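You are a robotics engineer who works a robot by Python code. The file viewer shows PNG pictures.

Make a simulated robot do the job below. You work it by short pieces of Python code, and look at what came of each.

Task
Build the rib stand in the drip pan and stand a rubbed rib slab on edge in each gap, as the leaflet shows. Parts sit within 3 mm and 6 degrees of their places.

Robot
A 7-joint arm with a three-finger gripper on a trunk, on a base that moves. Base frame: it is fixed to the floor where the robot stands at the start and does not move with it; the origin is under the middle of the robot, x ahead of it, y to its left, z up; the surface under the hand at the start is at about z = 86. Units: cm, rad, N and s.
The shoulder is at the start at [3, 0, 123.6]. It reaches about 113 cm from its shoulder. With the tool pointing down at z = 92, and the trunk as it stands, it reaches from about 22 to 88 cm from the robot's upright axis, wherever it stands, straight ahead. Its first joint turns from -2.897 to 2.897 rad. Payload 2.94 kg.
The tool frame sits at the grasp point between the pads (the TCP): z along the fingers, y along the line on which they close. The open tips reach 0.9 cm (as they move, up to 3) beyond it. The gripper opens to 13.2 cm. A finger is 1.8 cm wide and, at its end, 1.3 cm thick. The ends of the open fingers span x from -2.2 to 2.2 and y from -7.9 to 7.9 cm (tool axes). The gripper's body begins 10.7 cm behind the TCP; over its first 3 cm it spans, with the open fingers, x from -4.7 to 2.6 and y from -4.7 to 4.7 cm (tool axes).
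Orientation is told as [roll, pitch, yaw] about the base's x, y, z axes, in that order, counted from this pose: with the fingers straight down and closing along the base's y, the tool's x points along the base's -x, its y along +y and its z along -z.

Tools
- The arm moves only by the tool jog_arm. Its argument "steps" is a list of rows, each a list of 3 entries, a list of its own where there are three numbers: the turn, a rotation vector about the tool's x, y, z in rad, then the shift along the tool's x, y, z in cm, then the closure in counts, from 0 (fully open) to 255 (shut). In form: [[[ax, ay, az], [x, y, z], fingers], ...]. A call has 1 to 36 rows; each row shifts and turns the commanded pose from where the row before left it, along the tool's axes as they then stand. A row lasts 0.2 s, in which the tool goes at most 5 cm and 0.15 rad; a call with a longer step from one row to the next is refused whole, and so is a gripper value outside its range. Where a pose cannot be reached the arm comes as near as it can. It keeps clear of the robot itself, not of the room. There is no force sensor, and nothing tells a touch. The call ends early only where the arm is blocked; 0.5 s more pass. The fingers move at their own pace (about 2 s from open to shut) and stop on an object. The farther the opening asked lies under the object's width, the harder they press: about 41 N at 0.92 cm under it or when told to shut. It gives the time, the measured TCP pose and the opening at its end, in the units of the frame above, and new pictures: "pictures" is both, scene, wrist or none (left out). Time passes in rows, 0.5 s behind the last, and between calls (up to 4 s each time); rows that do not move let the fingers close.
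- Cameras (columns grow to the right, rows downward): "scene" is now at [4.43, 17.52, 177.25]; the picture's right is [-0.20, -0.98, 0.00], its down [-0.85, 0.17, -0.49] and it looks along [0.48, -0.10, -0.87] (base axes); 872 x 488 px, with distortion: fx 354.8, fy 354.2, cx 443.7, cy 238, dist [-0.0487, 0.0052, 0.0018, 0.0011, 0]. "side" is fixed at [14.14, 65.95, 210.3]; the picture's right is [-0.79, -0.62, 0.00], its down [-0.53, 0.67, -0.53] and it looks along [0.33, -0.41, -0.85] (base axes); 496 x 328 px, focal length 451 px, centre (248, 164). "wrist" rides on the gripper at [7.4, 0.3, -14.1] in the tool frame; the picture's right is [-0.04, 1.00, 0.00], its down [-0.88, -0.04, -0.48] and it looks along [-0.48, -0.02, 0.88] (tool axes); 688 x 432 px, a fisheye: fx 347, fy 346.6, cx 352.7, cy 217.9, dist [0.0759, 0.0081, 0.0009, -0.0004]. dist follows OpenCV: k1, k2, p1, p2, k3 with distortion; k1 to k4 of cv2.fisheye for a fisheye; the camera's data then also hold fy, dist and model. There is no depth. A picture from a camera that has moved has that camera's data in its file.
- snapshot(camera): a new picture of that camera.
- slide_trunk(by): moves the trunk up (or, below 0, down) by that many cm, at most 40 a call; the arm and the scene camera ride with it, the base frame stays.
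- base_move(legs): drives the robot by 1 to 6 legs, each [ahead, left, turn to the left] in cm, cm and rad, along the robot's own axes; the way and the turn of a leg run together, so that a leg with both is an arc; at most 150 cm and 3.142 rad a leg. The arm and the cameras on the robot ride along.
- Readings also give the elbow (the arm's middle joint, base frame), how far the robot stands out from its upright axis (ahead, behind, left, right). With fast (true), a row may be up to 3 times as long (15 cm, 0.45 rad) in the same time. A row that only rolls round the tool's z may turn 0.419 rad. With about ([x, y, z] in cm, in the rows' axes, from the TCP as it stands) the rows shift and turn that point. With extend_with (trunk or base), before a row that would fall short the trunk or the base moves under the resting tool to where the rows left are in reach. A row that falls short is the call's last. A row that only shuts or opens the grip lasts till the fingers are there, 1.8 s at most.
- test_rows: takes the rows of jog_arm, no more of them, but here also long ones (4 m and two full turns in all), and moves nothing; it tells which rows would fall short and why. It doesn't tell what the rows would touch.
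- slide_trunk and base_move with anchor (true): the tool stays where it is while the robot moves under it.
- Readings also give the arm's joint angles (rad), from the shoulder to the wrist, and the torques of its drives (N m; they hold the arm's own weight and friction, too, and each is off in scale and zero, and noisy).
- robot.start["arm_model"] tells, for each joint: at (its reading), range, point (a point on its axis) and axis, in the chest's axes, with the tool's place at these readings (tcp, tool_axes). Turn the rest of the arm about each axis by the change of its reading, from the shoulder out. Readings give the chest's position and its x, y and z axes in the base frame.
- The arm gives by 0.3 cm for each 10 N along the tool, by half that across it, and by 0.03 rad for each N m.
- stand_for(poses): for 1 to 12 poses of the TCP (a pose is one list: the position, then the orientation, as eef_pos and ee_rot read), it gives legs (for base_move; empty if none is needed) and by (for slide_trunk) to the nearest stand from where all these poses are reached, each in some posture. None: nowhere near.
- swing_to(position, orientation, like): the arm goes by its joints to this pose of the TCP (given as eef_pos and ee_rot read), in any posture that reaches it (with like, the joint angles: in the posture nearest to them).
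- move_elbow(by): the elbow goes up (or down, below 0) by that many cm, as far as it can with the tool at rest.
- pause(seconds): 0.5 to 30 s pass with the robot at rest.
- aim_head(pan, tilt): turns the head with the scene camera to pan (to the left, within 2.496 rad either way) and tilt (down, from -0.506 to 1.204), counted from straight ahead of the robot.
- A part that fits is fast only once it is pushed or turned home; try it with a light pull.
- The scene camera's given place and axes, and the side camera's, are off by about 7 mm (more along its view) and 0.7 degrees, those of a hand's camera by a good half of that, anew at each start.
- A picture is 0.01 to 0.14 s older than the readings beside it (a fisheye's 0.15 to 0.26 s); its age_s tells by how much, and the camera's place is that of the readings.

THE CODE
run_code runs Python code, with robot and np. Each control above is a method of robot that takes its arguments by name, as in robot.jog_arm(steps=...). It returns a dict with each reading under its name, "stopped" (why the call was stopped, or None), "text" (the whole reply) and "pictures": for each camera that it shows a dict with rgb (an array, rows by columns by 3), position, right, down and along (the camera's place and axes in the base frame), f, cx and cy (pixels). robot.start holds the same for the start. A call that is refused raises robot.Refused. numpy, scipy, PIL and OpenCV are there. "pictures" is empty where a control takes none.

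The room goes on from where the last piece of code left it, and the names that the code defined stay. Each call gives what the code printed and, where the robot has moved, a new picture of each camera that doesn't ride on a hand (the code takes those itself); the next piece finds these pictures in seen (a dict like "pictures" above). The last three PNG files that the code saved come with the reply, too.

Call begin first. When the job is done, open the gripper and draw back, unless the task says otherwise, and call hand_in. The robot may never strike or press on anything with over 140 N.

Request:
begin()

```text
The code runs in /workdir/runs/start0.
t: 0.0
eef_pos: [44.08, -23.09, 123.81]
ee_rot: [0.001, 0.002, 0.0]
grip_width: 13.19
joint angles: [0.515, -0.119, 0.431, 1.731, 0.002, 1.096, -0.517]
joint torques: [1.17, -21.12, -13.4, -11.23, 0.26, -0.19, -0.3]
elbow: [10.0, -3.83, 165.9]
trunk travel left (down, up): [-30.0, 24.0]
robot x, y, heading: [0.24, 0.16, 0.001]
stands out: [50.3, 27.0, 27.3, 32.0]
chest position: [0.41, -0.01, 123.57]
chest axes: [[1.0, 0.0, -0.0029], [0.0, 1.0, 0.0004], [0.0029, -0.0004, 1.0]]
head pan, tilt: [-0.201, 1.051]
at 0 s; pictures: scene, side
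```

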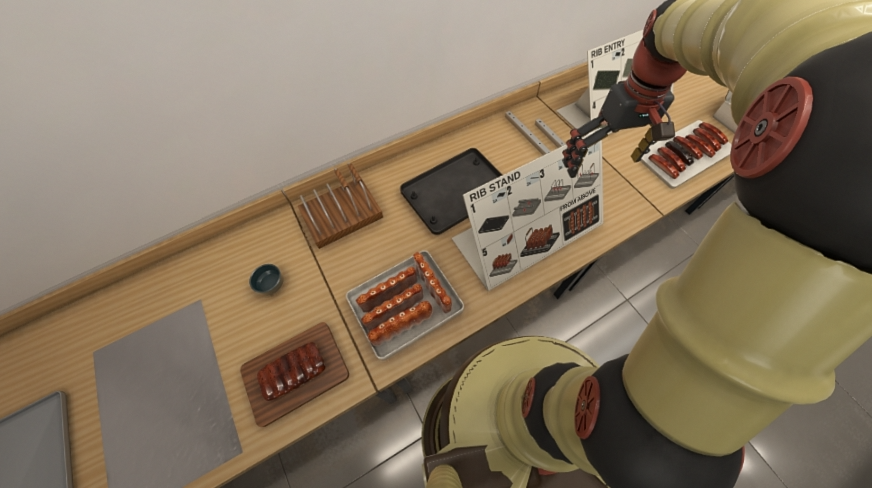

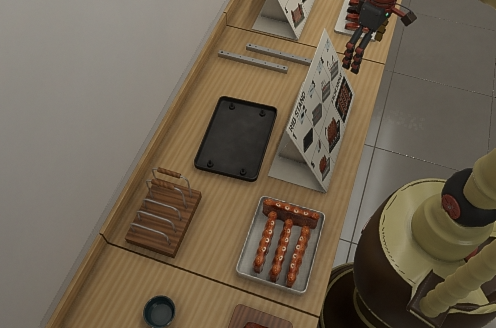

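```python
import cv2, os
from PIL import Image
print(robot.start.keys())
print(robot.start['arm_model'])
print(robot.start['text'])
for k,v in robot.start['pictures'].items():
    print(k,{a:b for a,b in v.items() if a!='rgb'})
def save(img,name,box=None,s=1):
    if isinstance(img,dict): img=img['rgb']
    if box is not None: img=img[box[1]:box[3],box[0]:box[2]]
    if s!=1: img=cv2.resize(img,None,fx=s,fy=s,interpolation=cv2.INTER_CUBIC)
    Image.fromarray(img).save(name)
p=robot.start['pictures']
save(p['scene'],'a.png',(440,130,630,300),6)
w=robot.snapshot(camera='wrist')
print(w.keys()); print({a:b for a,b in w['pictures']['wrist'].items() if a!='rgb'})
save(w['pictures']['wrist'],'b.png',None,2)
save(p['side'],'c.png',(100,0,400,328),3)
```

```text
dict_keys(['stopped', 'text', 't', 'eef_pos', 'ee_rot', 'grip_width', 'joint angles', 'joint torques', 'elbow', 'trunk travel left (down, up)', 'robot x, y, heading', 'stands out', 'chest position', 'chest axes', 'head pan, tilt', 'pictures', 'arm_model'])
{'at': [0.51557, -0.11903, 0.43162, 1.73049, 0.00105, 1.09676, -0.51609], 'range': [[-2.86234, 2.86234], [-1.46608, 2.05949], [-0.45379, 1.65806], [0.03491, 2.56563], [-2.86234, 2.86234], [-2.00713, 2.00713], [-3.00197, 3.00197]], 'point': [[2.69, 0.04, -17.68], [2.64, 0.05, 0.12], [0.26, 1.37, 22.31], [9.62, -3.96, 42.34], [21.51, -10.69, 40.07], [43.3, -23.03, 27.37], [43.33, -23.03, 20.37]], 'axis': [[0.0029, -0.0004, -1.0], [0.4931, 0.87, 0.0011], [0.4931, 0.87, 0.0011], [0.4931, 0.87, 0.0011], [0.7761, -0.4393, -0.4524], [0.4934, 0.8698, 0.0019], [0.0049, -0.0005, -1.0]], 'slides': [False, False, False, False, False, False, False], 'tcp': [43.43, -23.04, 0.57], 'tool_axes': [[-1.0, 0.0, -0.0049], [0.0, 1.0, -0.0005], [0.0049, -0.0005, -1.0]]}
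t: 0.0
eef_pos: [44.08, -23.09, 123.81]
ee_rot: [0.001, 0.002, 0.0]
grip_width: 13.19
joint angles: [0.515, -0.119, 0.431, 1.731, 0.002, 1.096, -0.517]
joint torques: [1.17, -21.12, -13.4, -11.23, 0.26, -0.19, -0.3]
elbow: [10.0, -3.83, 165.9]
trunk travel left (down, up): [-30.0, 24.0]
robot x, y, heading: [0.24, 0.16, 0.001]
stands out: [50.3, 27.0, 27.3, 32.0]
chest position: [0.41, -0.01, 123.57]
chest axes: [[1.0, 0.0, -0.0029], [0.0, 1.0, 0.0004], [0.0029, -0.0004, 1.0]]
head pan, tilt: [-0.201, 1.051]
scene {'position': array([  4.43,  17.52, 177.25]), 'right': array([-1.987e-01, -9.801e-01,  2.000e-04]), 'down': array([-0.8519,  0.1727, -0.4945]), 'along': array([ 0.4846, -0.0984, -0.8692]), 'f': 354.8, 'cx': 443.7, 'cy': 238.0, 'fy': 354.2, 'dist': array([-0.0487,  0.0052,  0.0018,  0.0011,  0.    ]), 'model': 'radial', 'age_s': 0.03}
wrist {'position': array([ 36.89, -22.83, 137.7 ]), 'right': array([4.49e-02, 9.99e-01, 8.00e-04]), 'down': array([ 0.879 , -0.0399,  0.4752]), 'along': array([ 0.4748, -0.0207, -0.8799]), 'f': 347.0, 'cx': 352.7, 'cy': 217.9, 'fy': 346.6, 'dist': array([ 0.0759,  0.0081,  0.0009, -0.0004]), 'model': 'fisheye', 'age_s': 0.224}
side {'position': array([ 14.14,  65.95, 210.3 ]), 'right': array([-0.7852, -0.6192,  0.    ]), 'down': array([-0.5261,  0.6672, -0.5273]), 'along': array([ 0.3265, -0.414 , -0.8497]), 'f': 450.6, 'cx': 248.0, 'cy': 164.0, 'age_s': 0.079}
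dict_keys(['stopped', 'text', 'taken', 'pictures'])
{'position': array([ 36.89, -22.83, 137.7 ]), 'right': array([4.49e-02, 9.99e-01, 8.00e-04]), 'down': array([ 0.879 , -0.0399,  0.4752]), 'along': array([ 0.4748, -0.0207, -0.8799]), 'f': 347.0, 'cx': 352.7, 'cy': 217.9, 'fy': 346.6, 'dist': array([ 0.0759,  0.0081,  0.0009, -0.0004]), 'model': 'fisheye', 'age_s': 0.224}
at 0 s; pictures: a.png, b.png, c.png
```

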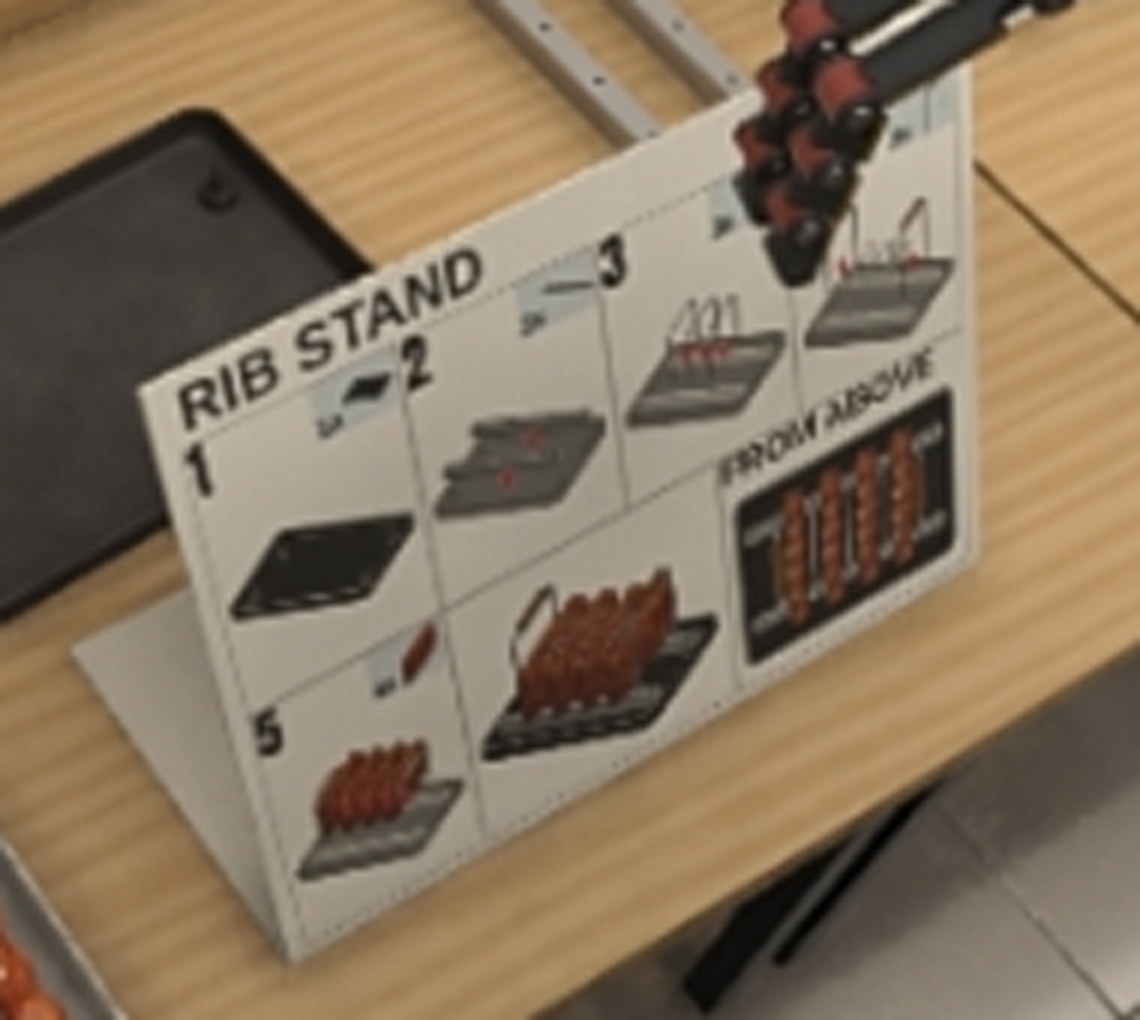

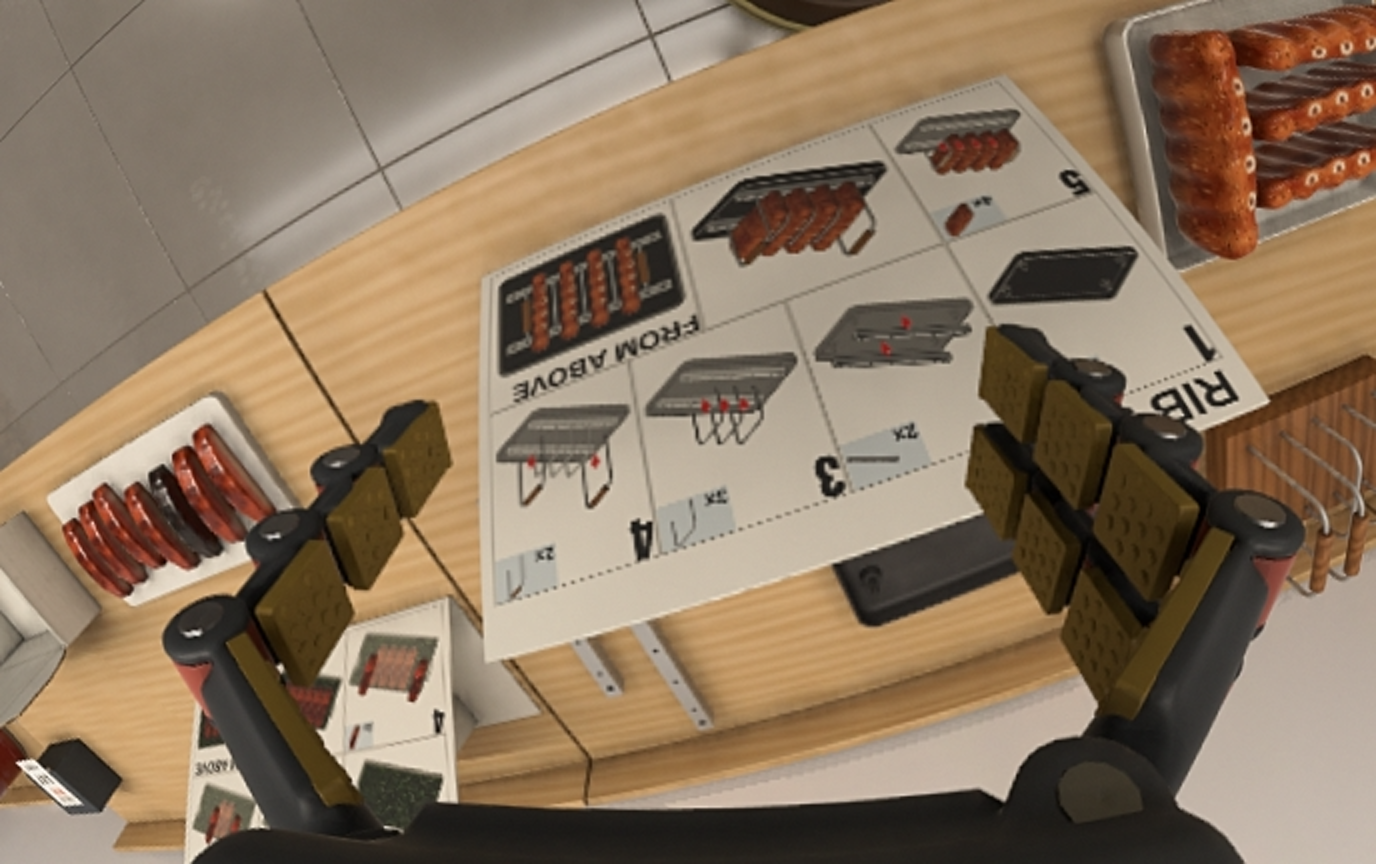

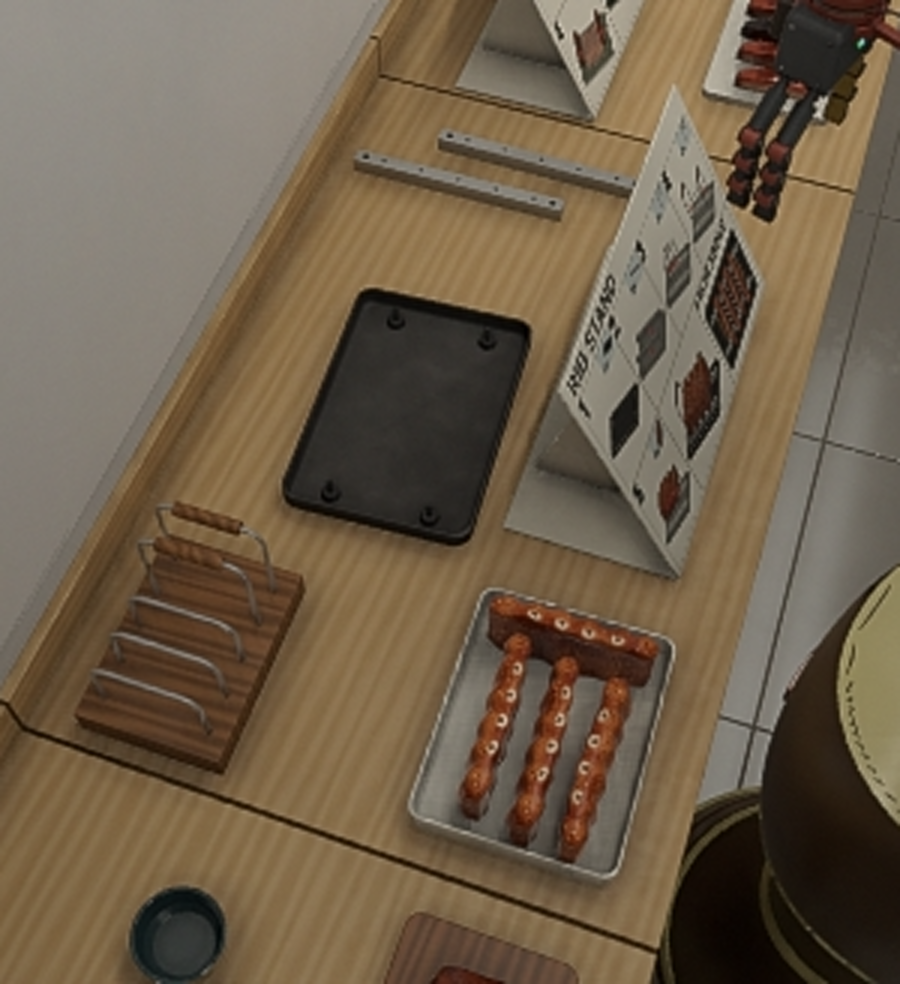

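```python
from scipy.spatial.transform import Rotation as Rot
np.set_printoptions(precision=3,suppress=True,linewidth=150)
R0=np.diag([-1.,1,-1])
def rpy2R(r): return Rot.from_euler('xyz',r).as_matrix()@R0
def R2rpy(R): return Rot.from_matrix(R@R0.T).as_euler('xyz')
def KD(c):
    K=np.array([[c['f'],0,c['cx']],[0,c.get('fy',c['f']),c['cy']],[0,0,1.]])
    return K,np.array(c.get('dist',np.zeros(5)),float)
def camR(c):
    M=np.array([c['right'],c['down'],c['along']],float).T
    u,s,vt=np.linalg.svd(M); return u@vt
def norm_pts(c,uv):
    K,D=KD(c); uv=np.array(uv,float).reshape(-1,1,2)
    if c.get('model')=='fisheye': n=cv2.fisheye.undistortPoints(uv,K,D)
    else: n=cv2.undistortPointsIter(uv,K,D,None,None,(3,50,1e-9))
    return n.reshape(-1,2)
def rays(c,uv):
    n=norm_pts(c,uv); d=np.c_[n,np.ones(len(n))]@camR(c).T
    return d/np.linalg.norm(d,axis=1)[:,None]
def onz(c,uv,z):
    d=rays(c,uv); o=np.array(c['position'],float)
    return o+d*((z-o[2])/d[:,2])[:,None]
def proj(c,P):
    P=np.array(P,float).reshape(-1,3); X=(P-c['position'])@camR(c); K,D=KD(c)
    if c.get('model')=='fisheye':
        r=np.hypot(X[:,0],X[:,1])+1e-12; th=np.arctan2(r,X[:,2])
        td=th*(1+D[0]*th**2+D[1]*th**4+D[2]*th**6+D[3]*th**8)
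        return np.c_[K[0,0]*td*X[:,0]/r+K[0,2],K[1,1]*td*X[:,1]/r+K[1,2]]
    uv,_=cv2.projectPoints(X,np.zeros(3),np.zeros(3),K,D); return uv.reshape(-1,2)
def tri(obs):
    A=np.zeros((3,3));b=np.zeros(3)
    for c,uv in obs:
        d=rays(c,uv)[0]; M=np.eye(3)-np.outer(d,d); A+=M;b+=M@c['position']
    P=np.linalg.solve(A,b)
    return P,[proj(c,P)[0]-uv for c,uv in obs]
S0=p['scene'];D0=p['side'];W0=w['pictures']['wrist']
sd=lambda x,y:(100+x/3,y/3)
print('pan pegs',onz(D0,[sd(397,320),sd(487,340),sd(330,491),sd(429,517)],87))
print('pan',onz(D0,[sd(362,288),sd(533,322),sd(280,497),sd(470,548)],88))
print('rails',onz(D0,[sd(357,157),sd(562,206),sd(442,136)],87.5))
print('block',onz(D0,[sd(78,715),sd(222,760),sd(303,576)],88))
print('tray',onz(D0,[sd(484,588),sd(676,637),sd(406,818),sd(618,885)],88))
print('leaflet base',onz(D0,[sd(505,527),sd(680,577),sd(765,285)],86))
sc=lambda x,y:(440+x/6,130+y/6)
print('top L',tri([(D0,sd(560,395)),(S0,sc(138,386)),(W0,(1267/2,402/2))]))
print('top R',tri([(D0,sd(675,87)),(S0,sc(968,65)),(W0,(485/2,660/2))]))
print('bot L',tri([(D0,sd(680,577)),(S0,sc(290,962)),(W0,(1003/2,75/2))]))
print('bot R',tri([(D0,sd(765,285)),(S0,sc(980,565)),(W0,(484/2,277/2))]))
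print('table edge',onz(D0,[sd(660,950),sd(855,190)],86))
print('table back',onz(D0,[sd(22,730),sd(380,77)],86))
```

```text
pan pegs [[ 80.43   -9.264  87.   ]
 [ 70.406 -13.413  87.   ]
 [ 71.212  13.352  87.   ]
 [ 60.837   9.308  87.   ]]
pan [[ 86.165  -9.825  88.   ]
 [ 67.372 -18.151  88.   ]
 [ 74.429  17.636  88.   ]
 [ 54.78   10.058  88.   ]]
rails [[100.803 -26.194  87.5  ]
 [ 75.575 -35.406  87.5  ]
 [ 94.684 -35.772  87.5  ]]
block [[73.199 48.152 88.   ]
 [59.147 42.872 88.   ]
 [66.211 23.267 88.   ]]
tray [[50.798 12.879 88.   ]
 [32.4    5.393 88.   ]
 [41.897 36.439 88.   ]
 [22.978 29.399 88.   ]]
leaflet base [[ 54.086   4.805  86.   ]
 [ 36.152  -1.656  86.   ]
 [ 49.802 -41.261  86.   ]]
top L (array([ 50.099,   3.796, 112.627]), [array([-0.32 , -0.912]), array([0.124, 2.281]), array([0.833, 2.756])])
top R (array([ 63.282, -36.092, 111.599]), [array([0.972, 2.207]), array([-0.249, -6.176]), array([-1.178, -7.848])])
bot L (array([36.121, -1.311, 86.837]), [array([-0.126, -0.452]), array([0.304, 1.098]), array([0.651, 1.291])])
bot R (array([ 49.494, -40.214,  87.56 ]), [array([ 0.099, -0.697]), array([-0.825,  0.63 ]), array([-0.47 , -0.092])])
table edge [[ 16.894  31.27   86.   ]
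 [ 49.008 -61.653  86.   ]]
table back [[ 77.312  52.333  86.   ]
 [109.054 -40.59   86.   ]]
at 0 s; pictures: none, as the robot has not moved
```

```python
TH=np.radians(19.0)
U=np.array([np.cos(TH),np.sin(TH),0]);V=np.array([-np.sin(TH),np.cos(TH),0]);Z=np.array([0,0,1.])
def T(u,v,z): return u*U+v*V+z*Z
def toT(P): return np.array(P)@np.array([U,V,Z]).T
st={'r':robot.start,'g':0}
def cur():
    r=st['r']; return np.array(r['eef_pos'],float),rpy2R(r['ee_rot'])
def mkrows(p0,Ra,p1,Rb,g,step=3.0,astep=0.12):
    rv=Rot.from_matrix(Ra.T@Rb).as_rotvec(); d=p1-p0
    n=int(max(1,np.ceil(np.linalg.norm(d)/step),np.ceil(np.linalg.norm(rv)/astep)))
    rows=[];R=Ra.copy()
    for i in range(n):
        rows.append([(rv/n).tolist(),(R.T@d/n).tolist(),int(g)])
        R=R@Rot.from_rotvec(rv/n).as_matrix()
    return rows
def show(r=None):
    r=r or st['r']
    print('t',r['t'],'pos',r['eef_pos'],'T',toT(r['eef_pos']),'rot',r['ee_rot'],'w',r['grip_width'],'stop',r['stopped'])
    print('   q',r['joint angles'],'tq',r['joint torques'],'elbow',r['elbow'])
def jog(rows,**k):
    for i in range(0,len(rows),36):
        r=robot.jog_arm(steps=rows[i:i+36],**k); st['r']=r
        if r['stopped']: print('STOPPED',r['text']); break
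    return r
def goto(p1,Rb=None,g=None,step=3.0,astep=0.12,quiet=False):
    p0,Ra=cur()
    if Rb is None: Rb=Ra
    if g is not None: st['g']=g
    r=jog(mkrows(p0,Ra,np.array(p1,float),Rb,st['g'],step,astep))
    if not quiet: show()
    return r
def test(p1,Rb):
    p0,Ra=cur(); return robot.test_rows(steps=mkrows(p0,Ra,np.array(p1,float),Rb,st['g'],20,0.6))['text']
def snap(cam='wrist'):
    return robot.snapshot(camera=cam)['pictures'][cam]
Rt=rpy2R([0,-0.45,TH])
print(Rt)
print(test(T(34,-36,116),Rt))
```

```text
[[-0.851 -0.326  0.411]
 [-0.293  0.946  0.142]
 [-0.435  0.    -0.9  ]]
every row is in reach
at 0 s; pictures: scene, side
```

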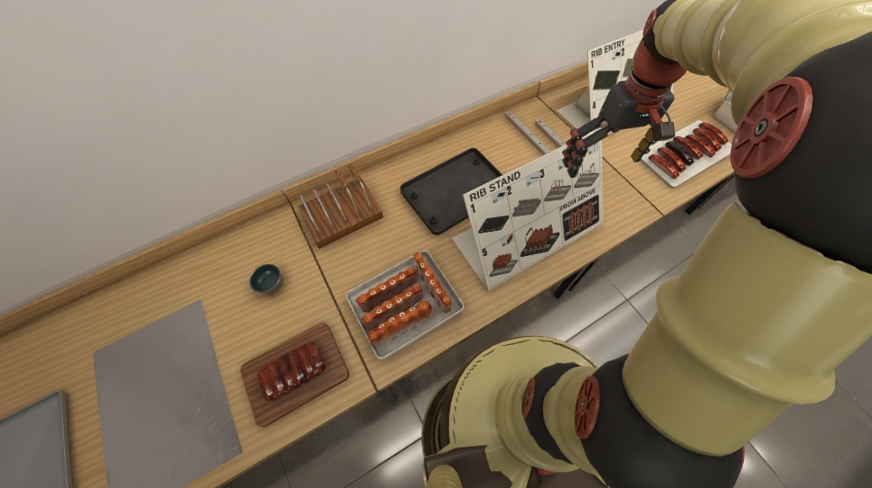

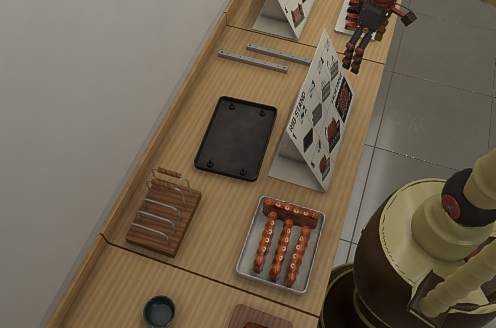

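```python
Rt=rpy2R([0,-0.35,TH])
goto(T(35,-38,112),Rt)
c=snap(); W1=c
save(np.rot90(c['rgb'],2).copy(),'a.png',None,2)
print(rpy2R(st['r']['ee_rot']))
```

```text
t 2.2 pos [45.66, -24.5, 112.2] T [ 35.196 -38.031 112.2  ] rot [-0.003, -0.352, 0.334] w 13.19 stop None
   q [0.686, -0.155, 0.653, 1.85, 0.496, 0.661, -1.395] tq [0.76, -20.03, -13.37, -9.39, 0.55, -0.32, -0.15] elbow [11.37, -6.91, 163.26]
[[-0.887 -0.327  0.327]
 [-0.308  0.945  0.11 ]
 [-0.345 -0.003 -0.939]]
at 2 s; pictures: scene, side, a.png
```

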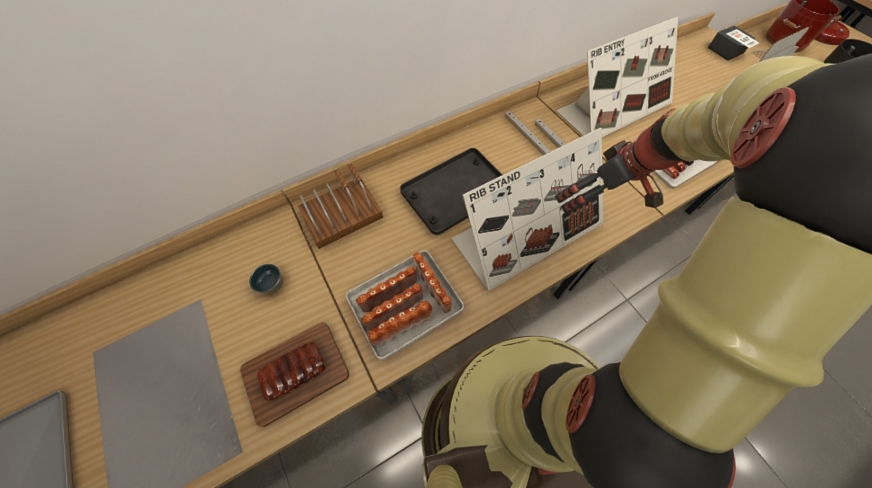

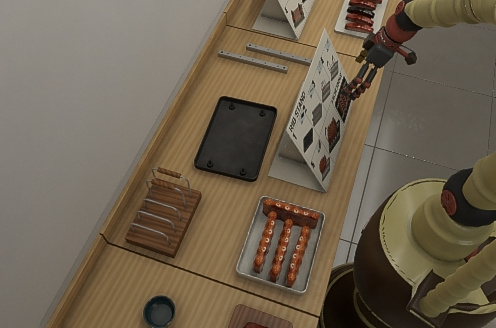

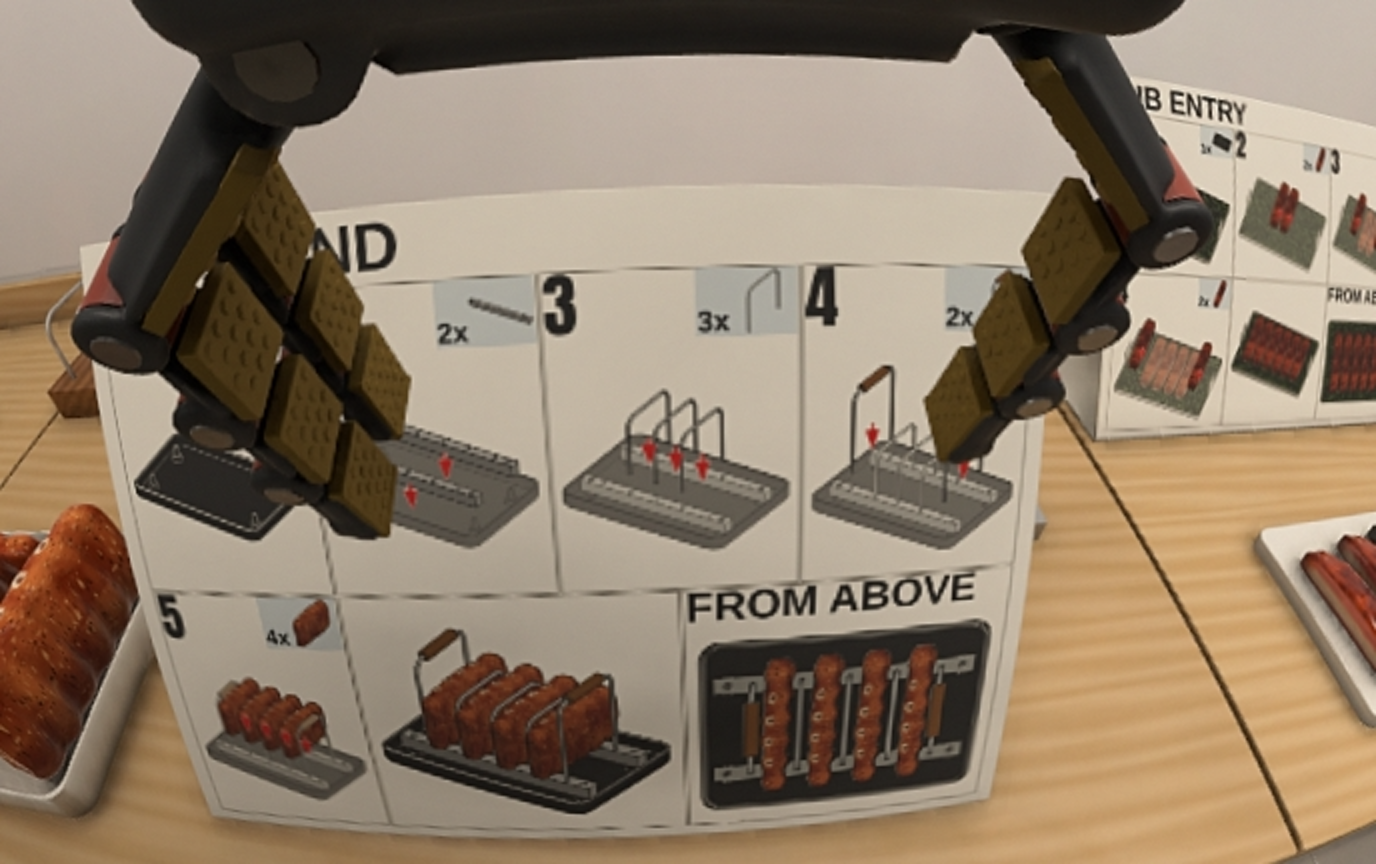

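```python
goto(T(33,-39,101),rpy2R([0,-0.3,TH]))
c=snap(); W2=c
save(np.rot90(c['rgb'],2).copy(),'a.png',None,2)
goto(T(33,-26,101),rpy2R([0,-0.3,TH]))
c=snap(); W3=c
save(np.rot90(c['rgb'],2).copy(),'b.png',None,2)
```

```text
t 3.5 pos [43.54, -26.25, 101.04] T [ 32.622 -38.995 101.04 ] rot [0.0, -0.3, 0.333] w 13.19 stop None
   q [0.719, -0.04, 0.799, 1.808, 0.578, 0.489, -1.553] tq [0.83, -24.29, -13.91, -7.49, 0.47, -0.21, -0.19] elbow [16.46, -11.42, 159.15]
t 5.1 pos [39.99, -13.82, 100.85] T [ 33.312 -26.087 100.85 ] rot [0.002, -0.3, 0.328] w 13.19 stop None
   q [0.51, -0.258, 0.869, 2.049, 0.688, 0.353, -1.47] tq [1.57, -16.37, -11.62, -7.22, 0.58, -0.16, -0.28] elbow [11.98, -5.11, 161.16]
at 5 s; pictures: scene, side, a.png, b.png
```

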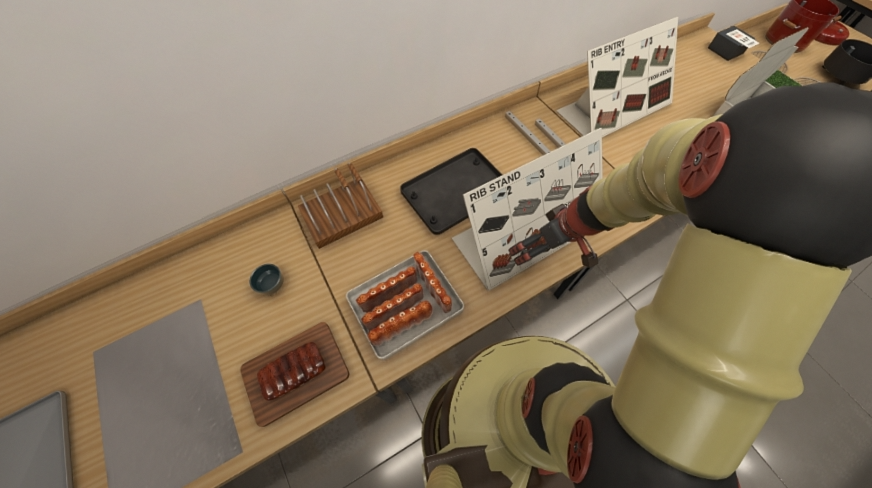

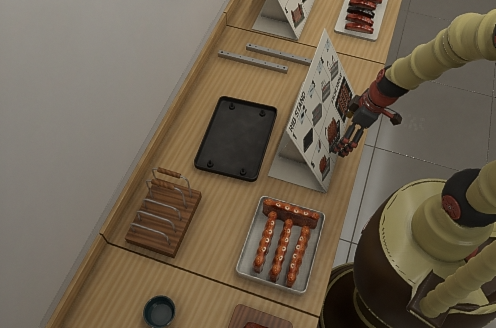

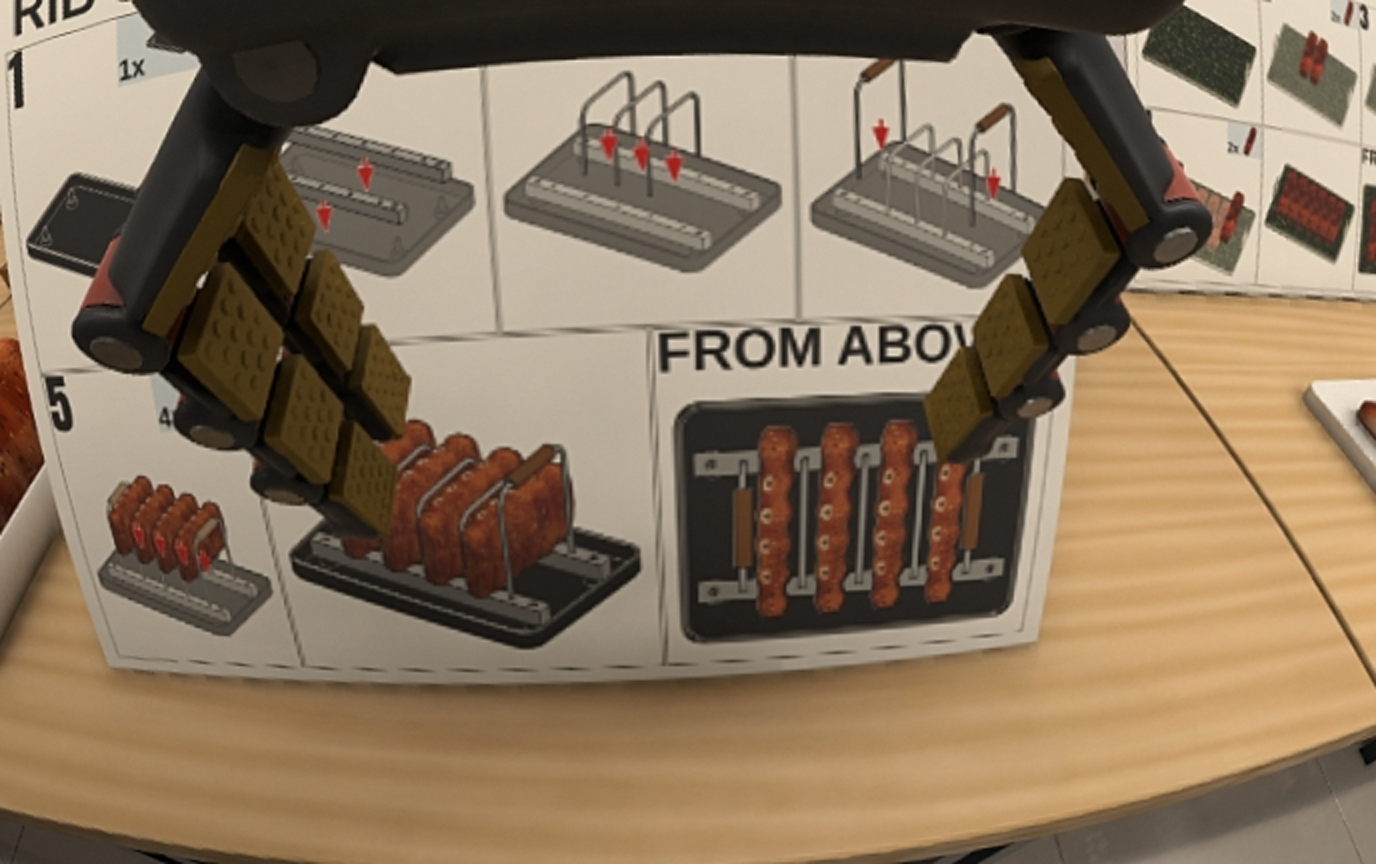

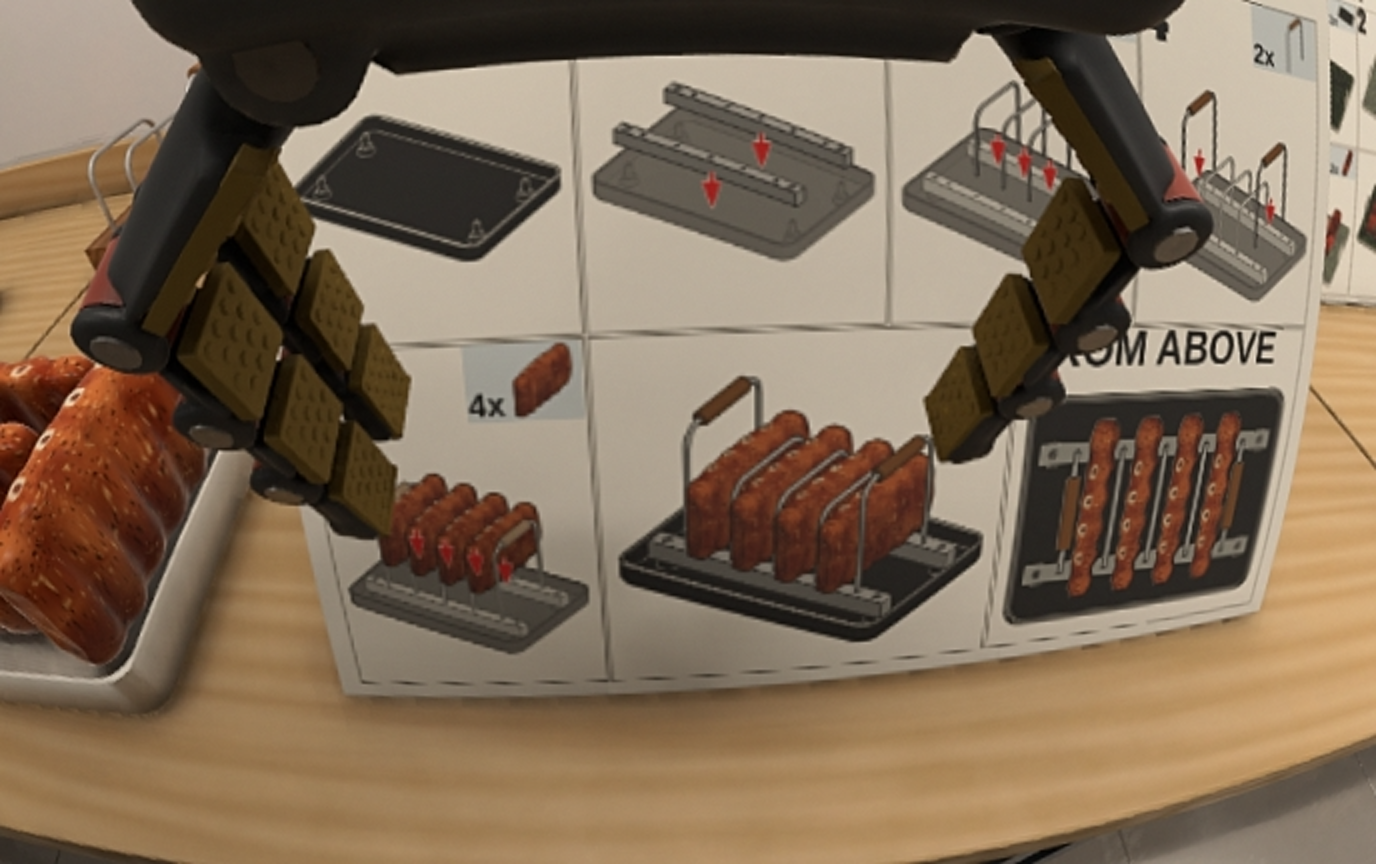

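```python
Rd=rpy2R([0,0,TH])
goto(T(35,-26,120),Rd)
r=jog([[[0,0,0],[0,0,0],0]]);show()
r=jog([[[0,0,0],[0,0,0],0]]);show()
print(test(T(42,5,120),Rd))
goto(T(42,5,120),Rd)
goto(T(42,8,108),rpy2R([0,0.2,TH]))
c=snap(); W4=c
save(np.rot90(c['rgb'],2).copy(),'a.png',None,2)
```

```text
t 7.0 pos [41.47, -13.28, 120.02] T [ 34.887 -26.058 120.02 ] rot [0.001, -0.001, 0.33] w 13.19 stop None
   q [0.335, -0.188, 0.368, 1.99, 0.002, 0.969, -0.667] tq [1.2, -17.16, -10.98, -10.55, 0.32, -0.1, -0.24] elbow [6.78, -1.25, 166.91]
t 8.1 pos [41.49, -13.28, 119.97] T [ 34.906 -26.064 119.97 ] rot [0.002, -0.001, 0.329] w 13.19 stop None
   q [0.337, -0.187, 0.37, 1.988, 0.003, 0.969, -0.667] tq [1.4, -17.93, -11.91, -10.26, 0.27, -0.02, -0.29] elbow [6.86, -1.08, 166.77]
t 8.4 pos [41.35, -13.32, 119.99] T [ 34.761 -26.057 119.99 ] rot [0.002, -0.001, 0.329] w 13.19 stop None
   q [0.339, -0.188, 0.368, 1.99, 0.003, 0.97, -0.668] tq [0.58, -16.36, -11.19, -10.35, 0.29, -0.21, -0.18] elbow [6.94, -1.16, 166.98]
every row is in reach
t 11.2 pos [38.21, 18.64, 119.86] T [ 42.197   5.185 119.86 ] rot [-0.005, 0.002, 0.333] w 13.19 stop None
   q [-0.489, -0.211, 0.38, 2.007, -0.003, 0.967, 0.157] tq [1.7, -17.51, -10.84, -10.63, 0.37, -0.29, -0.28] elbow [5.63, 1.44, 166.57]
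t 12.8 pos [36.76, 21.17, 107.97] T [ 41.65    8.049 107.97 ] rot [0.001, 0.196, 0.334] w 13.19 stop None
   q [-0.531, 0.016, 0.489, 1.941, 0.054, 0.888, 0.161] tq [1.96, -23.24, -11.73, -8.51, 0.39, 0.03, -0.25] elbow [15.78, 7.35, 163.52]
at 13 s; pictures: scene, side, a.png
```

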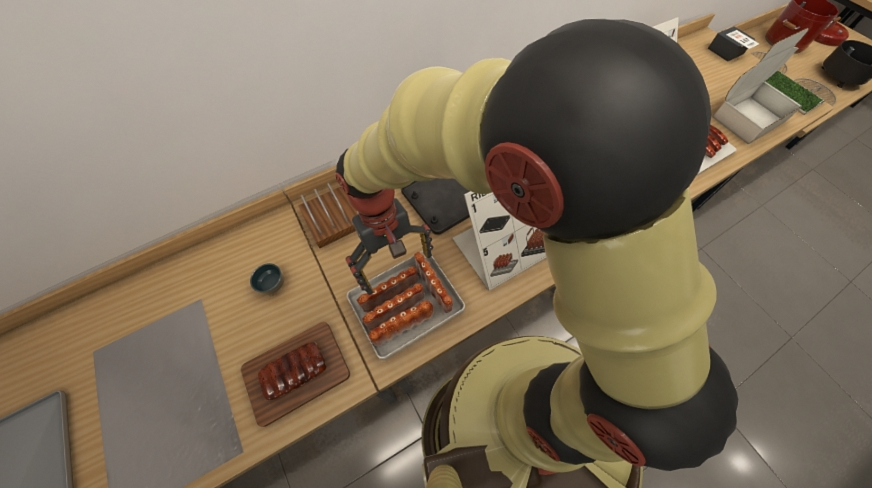

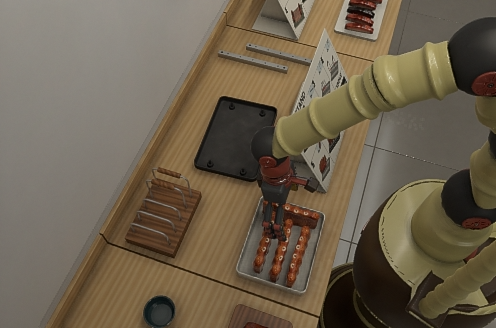

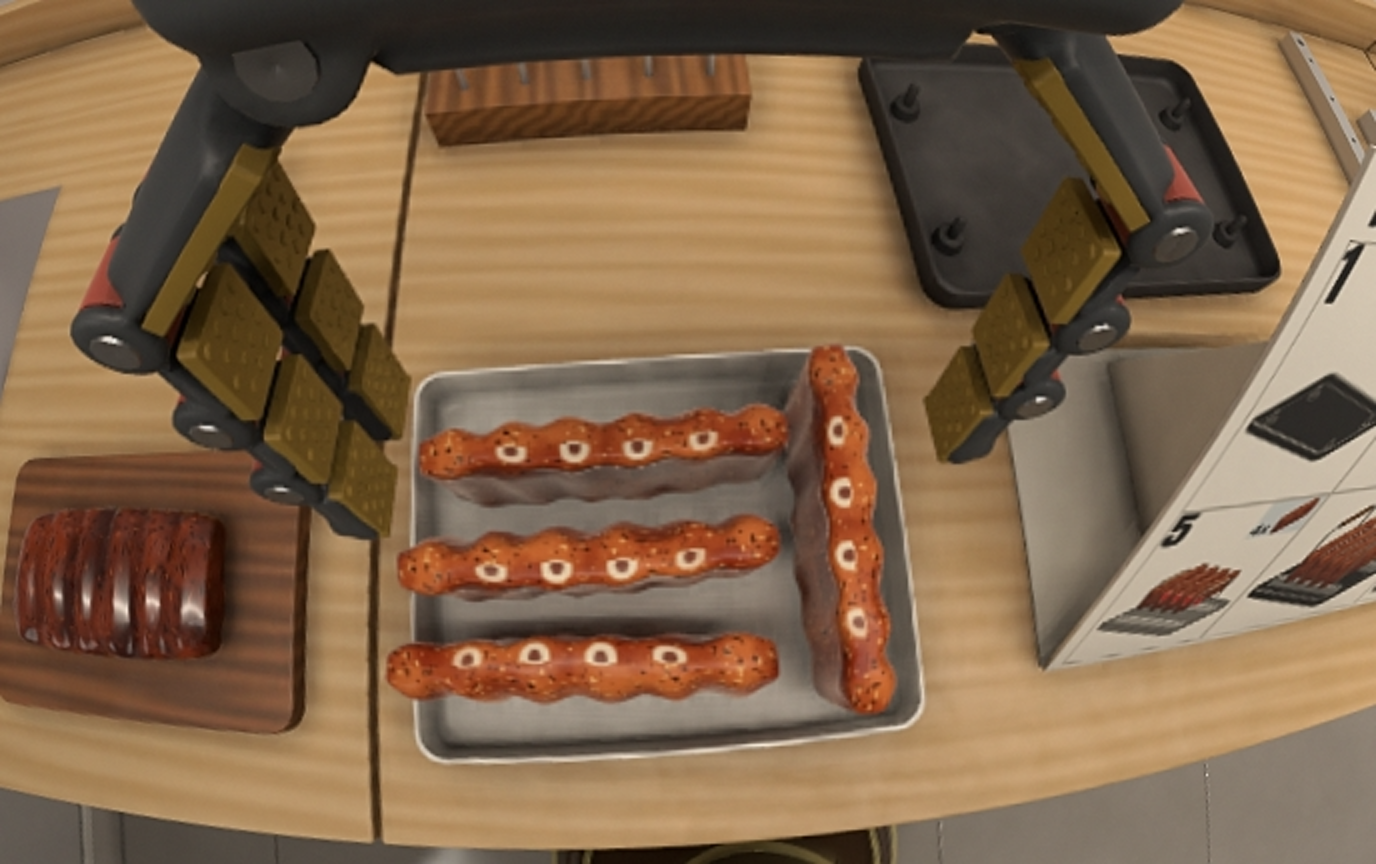

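```python
st['cmd']=cur(); LOG=[]; PICS=[]
def goto(p1,Rb=None,g=None,step=3.0,astep=0.12,quiet=False,settle=0,**k):
    p0,Ra=st['cmd']
    if Rb is None: Rb=Ra
    if p1 is None: p1=p0
    if g is not None: st['g']=g
    p1=np.array(p1,float)
    r=jog(mkrows(p0,Ra,p1,Rb,st['g'],step,astep)+[[[0,0,0],[0,0,0],int(st['g'])]]*settle,**k)
    if r['stopped']: st['cmd']=cur(); show(); raise RuntimeError(r['stopped'])
    st['cmd']=(p1,Rb)
    pm,Rm=cur(); e=toT(pm-p1); er=toT(Rot.from_matrix(Rm@Rb.T).as_rotvec())
    LOG.append((p1,Rb,pm,Rm,r))
    if not quiet: print('T',toT(pm),'err',e,'rerr',er,'w',r['grip_width'],'tq',r['joint torques'],'chest',r['chest position'][2])
    return r
def snap(cam='wrist'):
    c=robot.snapshot(camera=cam)['pictures'][cam]
    c=dict(c); c['tool']=cur(); c['cmd']=st['cmd']; c['w']=st['r']['grip_width']; c['id']=len(PICS); PICS.append(c)
    return c
def sv(c,name,s=2,box=None): save(np.rot90(c['rgb'],2).copy(),name,box,s)
goto(T(50,8,112),Rd)
goto(T(70,8,110),Rd,settle=2)
c=snap(); sv(c,'a.png')
goto(T(68,4,121),Rd)
print(test(T(66,-23,121),Rd),test(T(66,-23,100),Rd))
goto(T(66,-23,121),Rd,settle=2)
c=snap(); sv(c,'b.png');show()
```

```text
T [ 50.247   7.954 112.08 ] err [ 0.247 -0.046  0.08 ] rerr [0.008 0.011 0.001] w 13.19 tq [1.36, -25.21, -12.71, -9.63, 0.19, -0.32, -0.29] chest 123.42
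T [ 70.108   8.012 109.99 ] err [ 0.108  0.012 -0.01 ] rerr [0.001 0.005 0.   ] w 13.19 tq [1.17, -40.74, -16.28, -11.07, 0.3, -0.25, -0.29] chest 123.46
T [ 68.25    3.691 120.8  ] err [ 0.25  -0.309 -0.2  ] rerr [0.001 0.005 0.   ] w 13.19 tq [1.13, -37.89, -15.84, -10.79, 0.34, -0.23, -0.26] chest 123.46
every row is in reach every row is in reach
T [ 66.264 -22.901 120.62 ] err [ 0.264  0.099 -0.38 ] rerr [0.001 0.006 0.   ] w 13.19 tq [1.39, -39.79, -15.64, -11.92, 0.41, -0.08, -0.28] chest 123.51
t 22.5 pos [70.11, -0.08, 120.62] T [ 66.264 -22.901 120.62 ] rot [0.001, 0.006, 0.332] w 13.19 stop None
   q [0.003, 0.426, 0.251, 1.258, 0.0, 1.204, -0.337] tq [1.39, -39.79, -15.64, -11.92, 0.41, -0.08, -0.28] elbow [29.38, 0.13, 158.69]
at 22 s; pictures: scene, side, a.png, b.png
```

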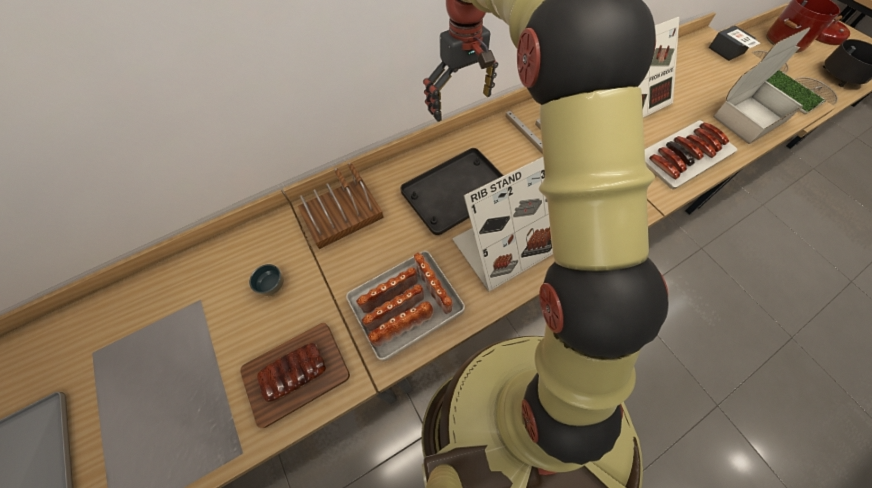

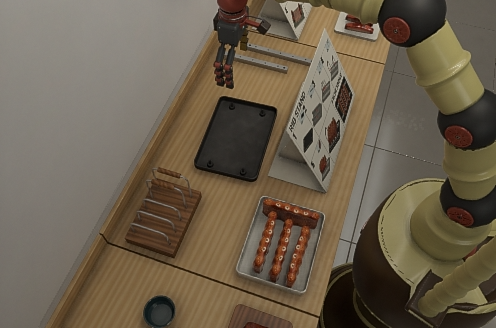

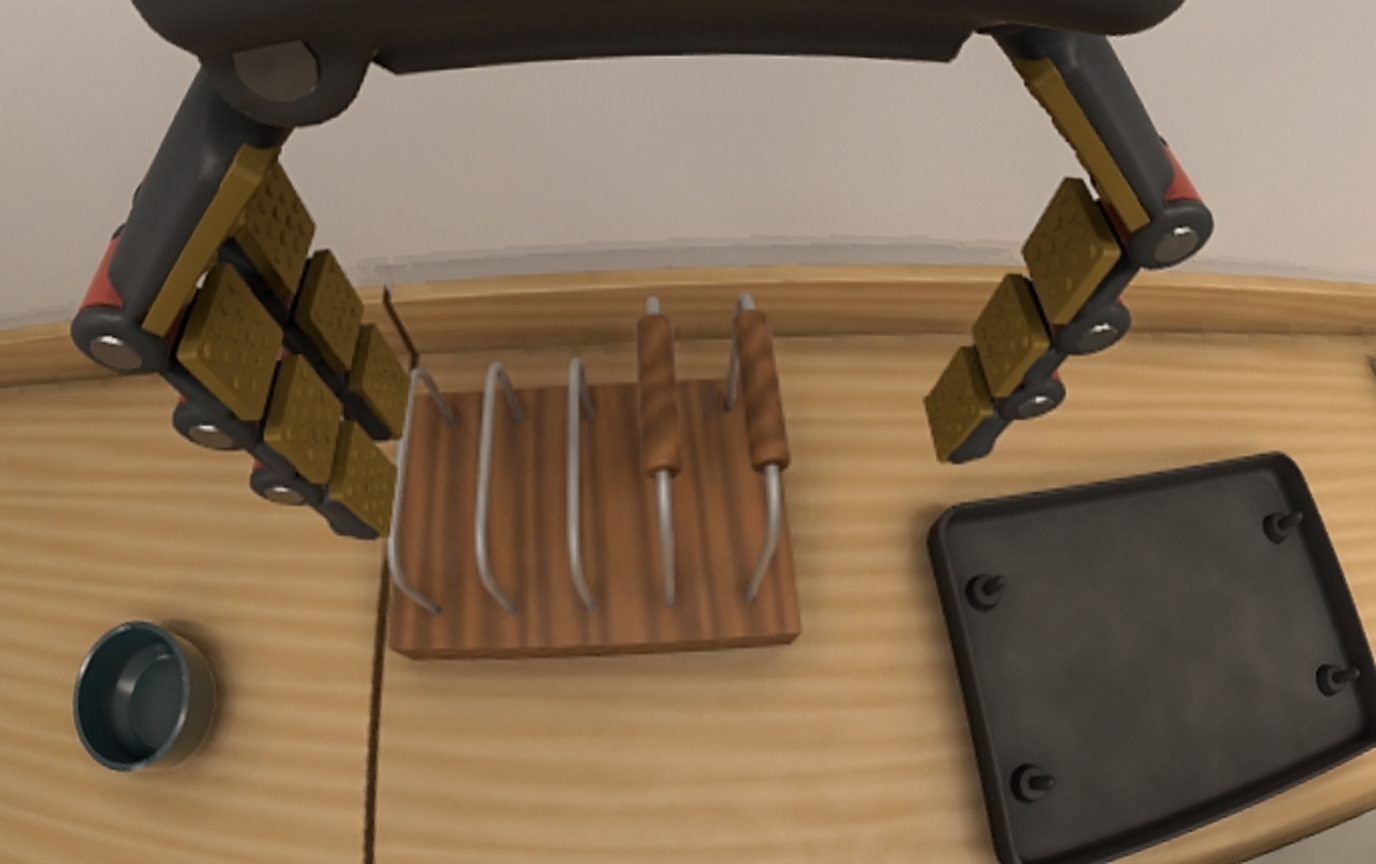

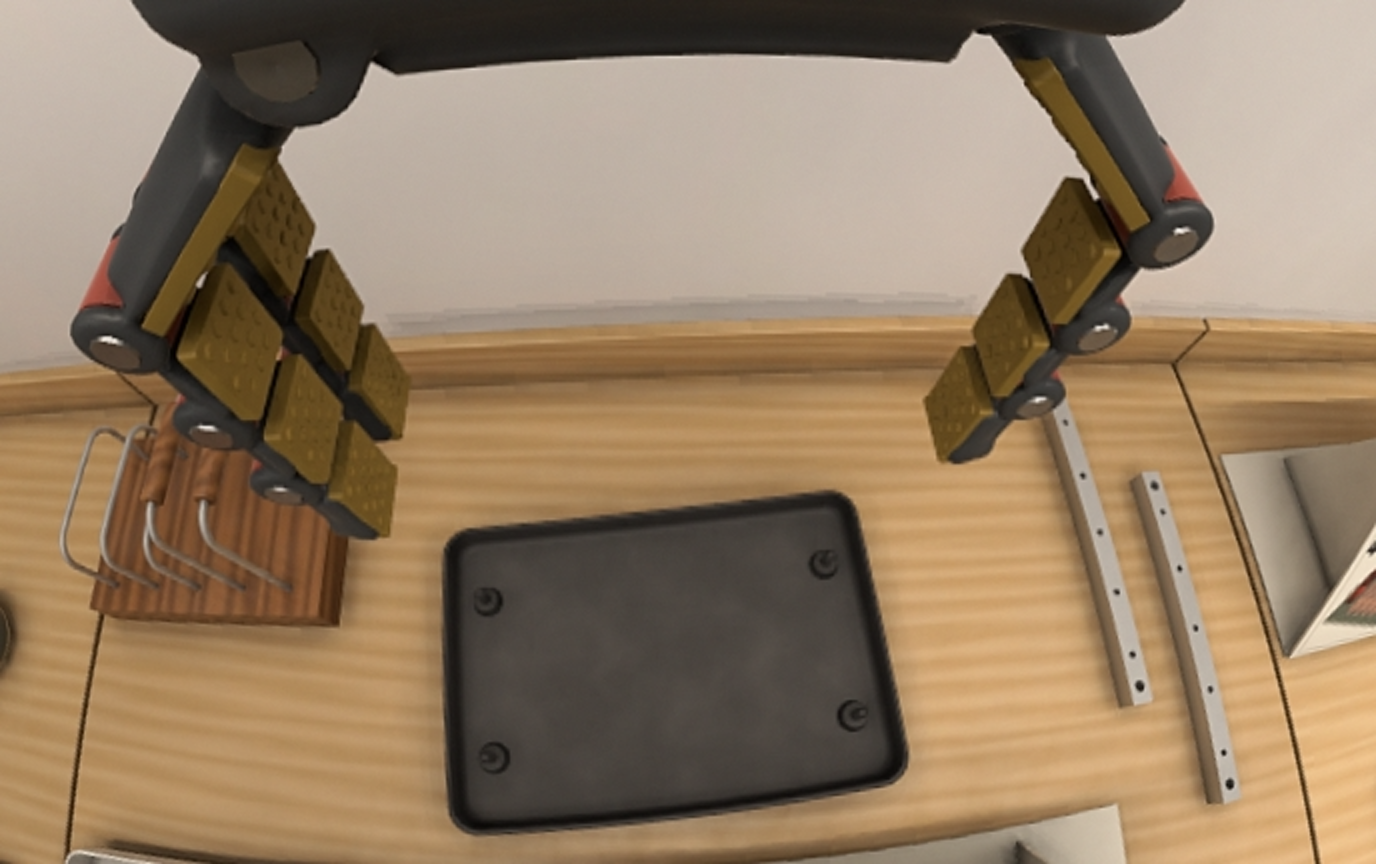

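```python
print(toT(onz(S0,[(556,297),(570,291),(688,212),(700,205)],0)))
r=robot.aim_head(pan=-1.0,tilt=1.2); st['r']=r
save(r['pictures']['scene'],'a.png',None,1.5)
print(r['text'])
c=PICS[-1]
def uv2(x,y,s=2): return (687.5-(x+0.5)/s+0.0,431.5-(y+0.5)/s+0.0)
print(toT(onz(c,[uv2(1066,422),uv2(1083,475),uv2(1100,532),uv2(1116,592),uv2(1132,654),uv2(1139,686)],87.5)))
print(toT(onz(c,[uv2(1154,485),uv2(1163,512),uv2(1179,568),uv2(1196,628),uv2(1210,689),uv2(1223,752),uv2(1229,784)],87.5)))
print(toT(onz(c,[uv2(488,601),uv2(495,758),uv2(823,563),uv2(852,715)],86.7)))
```

```text
[[  35.913  -68.905    0.   ]
 [  34.716  -77.526    0.   ]
 [  36.856 -174.708   -0.   ]
 [  36.536 -185.77    -0.   ]]
t: 24.0
eef_pos: [70.12, -0.06, 120.65]
ee_rot: [0.001, 0.005, 0.332]
grip_width: 13.19
joint angles: [0.003, 0.428, 0.251, 1.258, 0.0, 1.204, -0.335]
joint torques: [1.24, -39.66, -15.89, -10.94, 0.35, -0.18, -0.3]
elbow: [29.38, 0.13, 158.69]
trunk travel left (down, up): [-30.0, 24.0]
robot x, y, heading: [0.24, 0.16, 0.001]
stands out: [75.3, 27.0, 27.0, 27.0]
chest position: [0.69, 0.12, 123.51]
chest axes: [[1.0, 0.0, -0.0055], [0.0, 1.0, -0.0009], [0.0055, 0.0009, 1.0]]
head pan, tilt: [-1.0, 1.199]
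[[ 83.458 -57.352  87.5  ]
 [ 78.525 -57.376  87.5  ]
 [ 73.553 -57.406  87.5  ]
 [ 68.614 -57.398  87.5  ]
 [ 63.732 -57.483  87.5  ]
 [ 61.292 -57.468  87.5  ]]
[[ 77.136 -64.265  87.5  ]
 [ 74.681 -64.287  87.5  ]
 [ 69.807 -64.174  87.5  ]
 [ 64.813 -64.209  87.5  ]
 [ 59.951 -64.089  87.5  ]
 [ 55.069 -64.002  87.5  ]
 [ 52.627 -63.966  87.5  ]]
[[ 71.374 -10.347  86.7  ]
 [ 60.431 -11.222  86.7  ]
 [ 73.216 -34.51   86.7  ]
 [ 62.256 -35.252  86.7  ]]
at 24 s; pictures: scene, side, a.png
```

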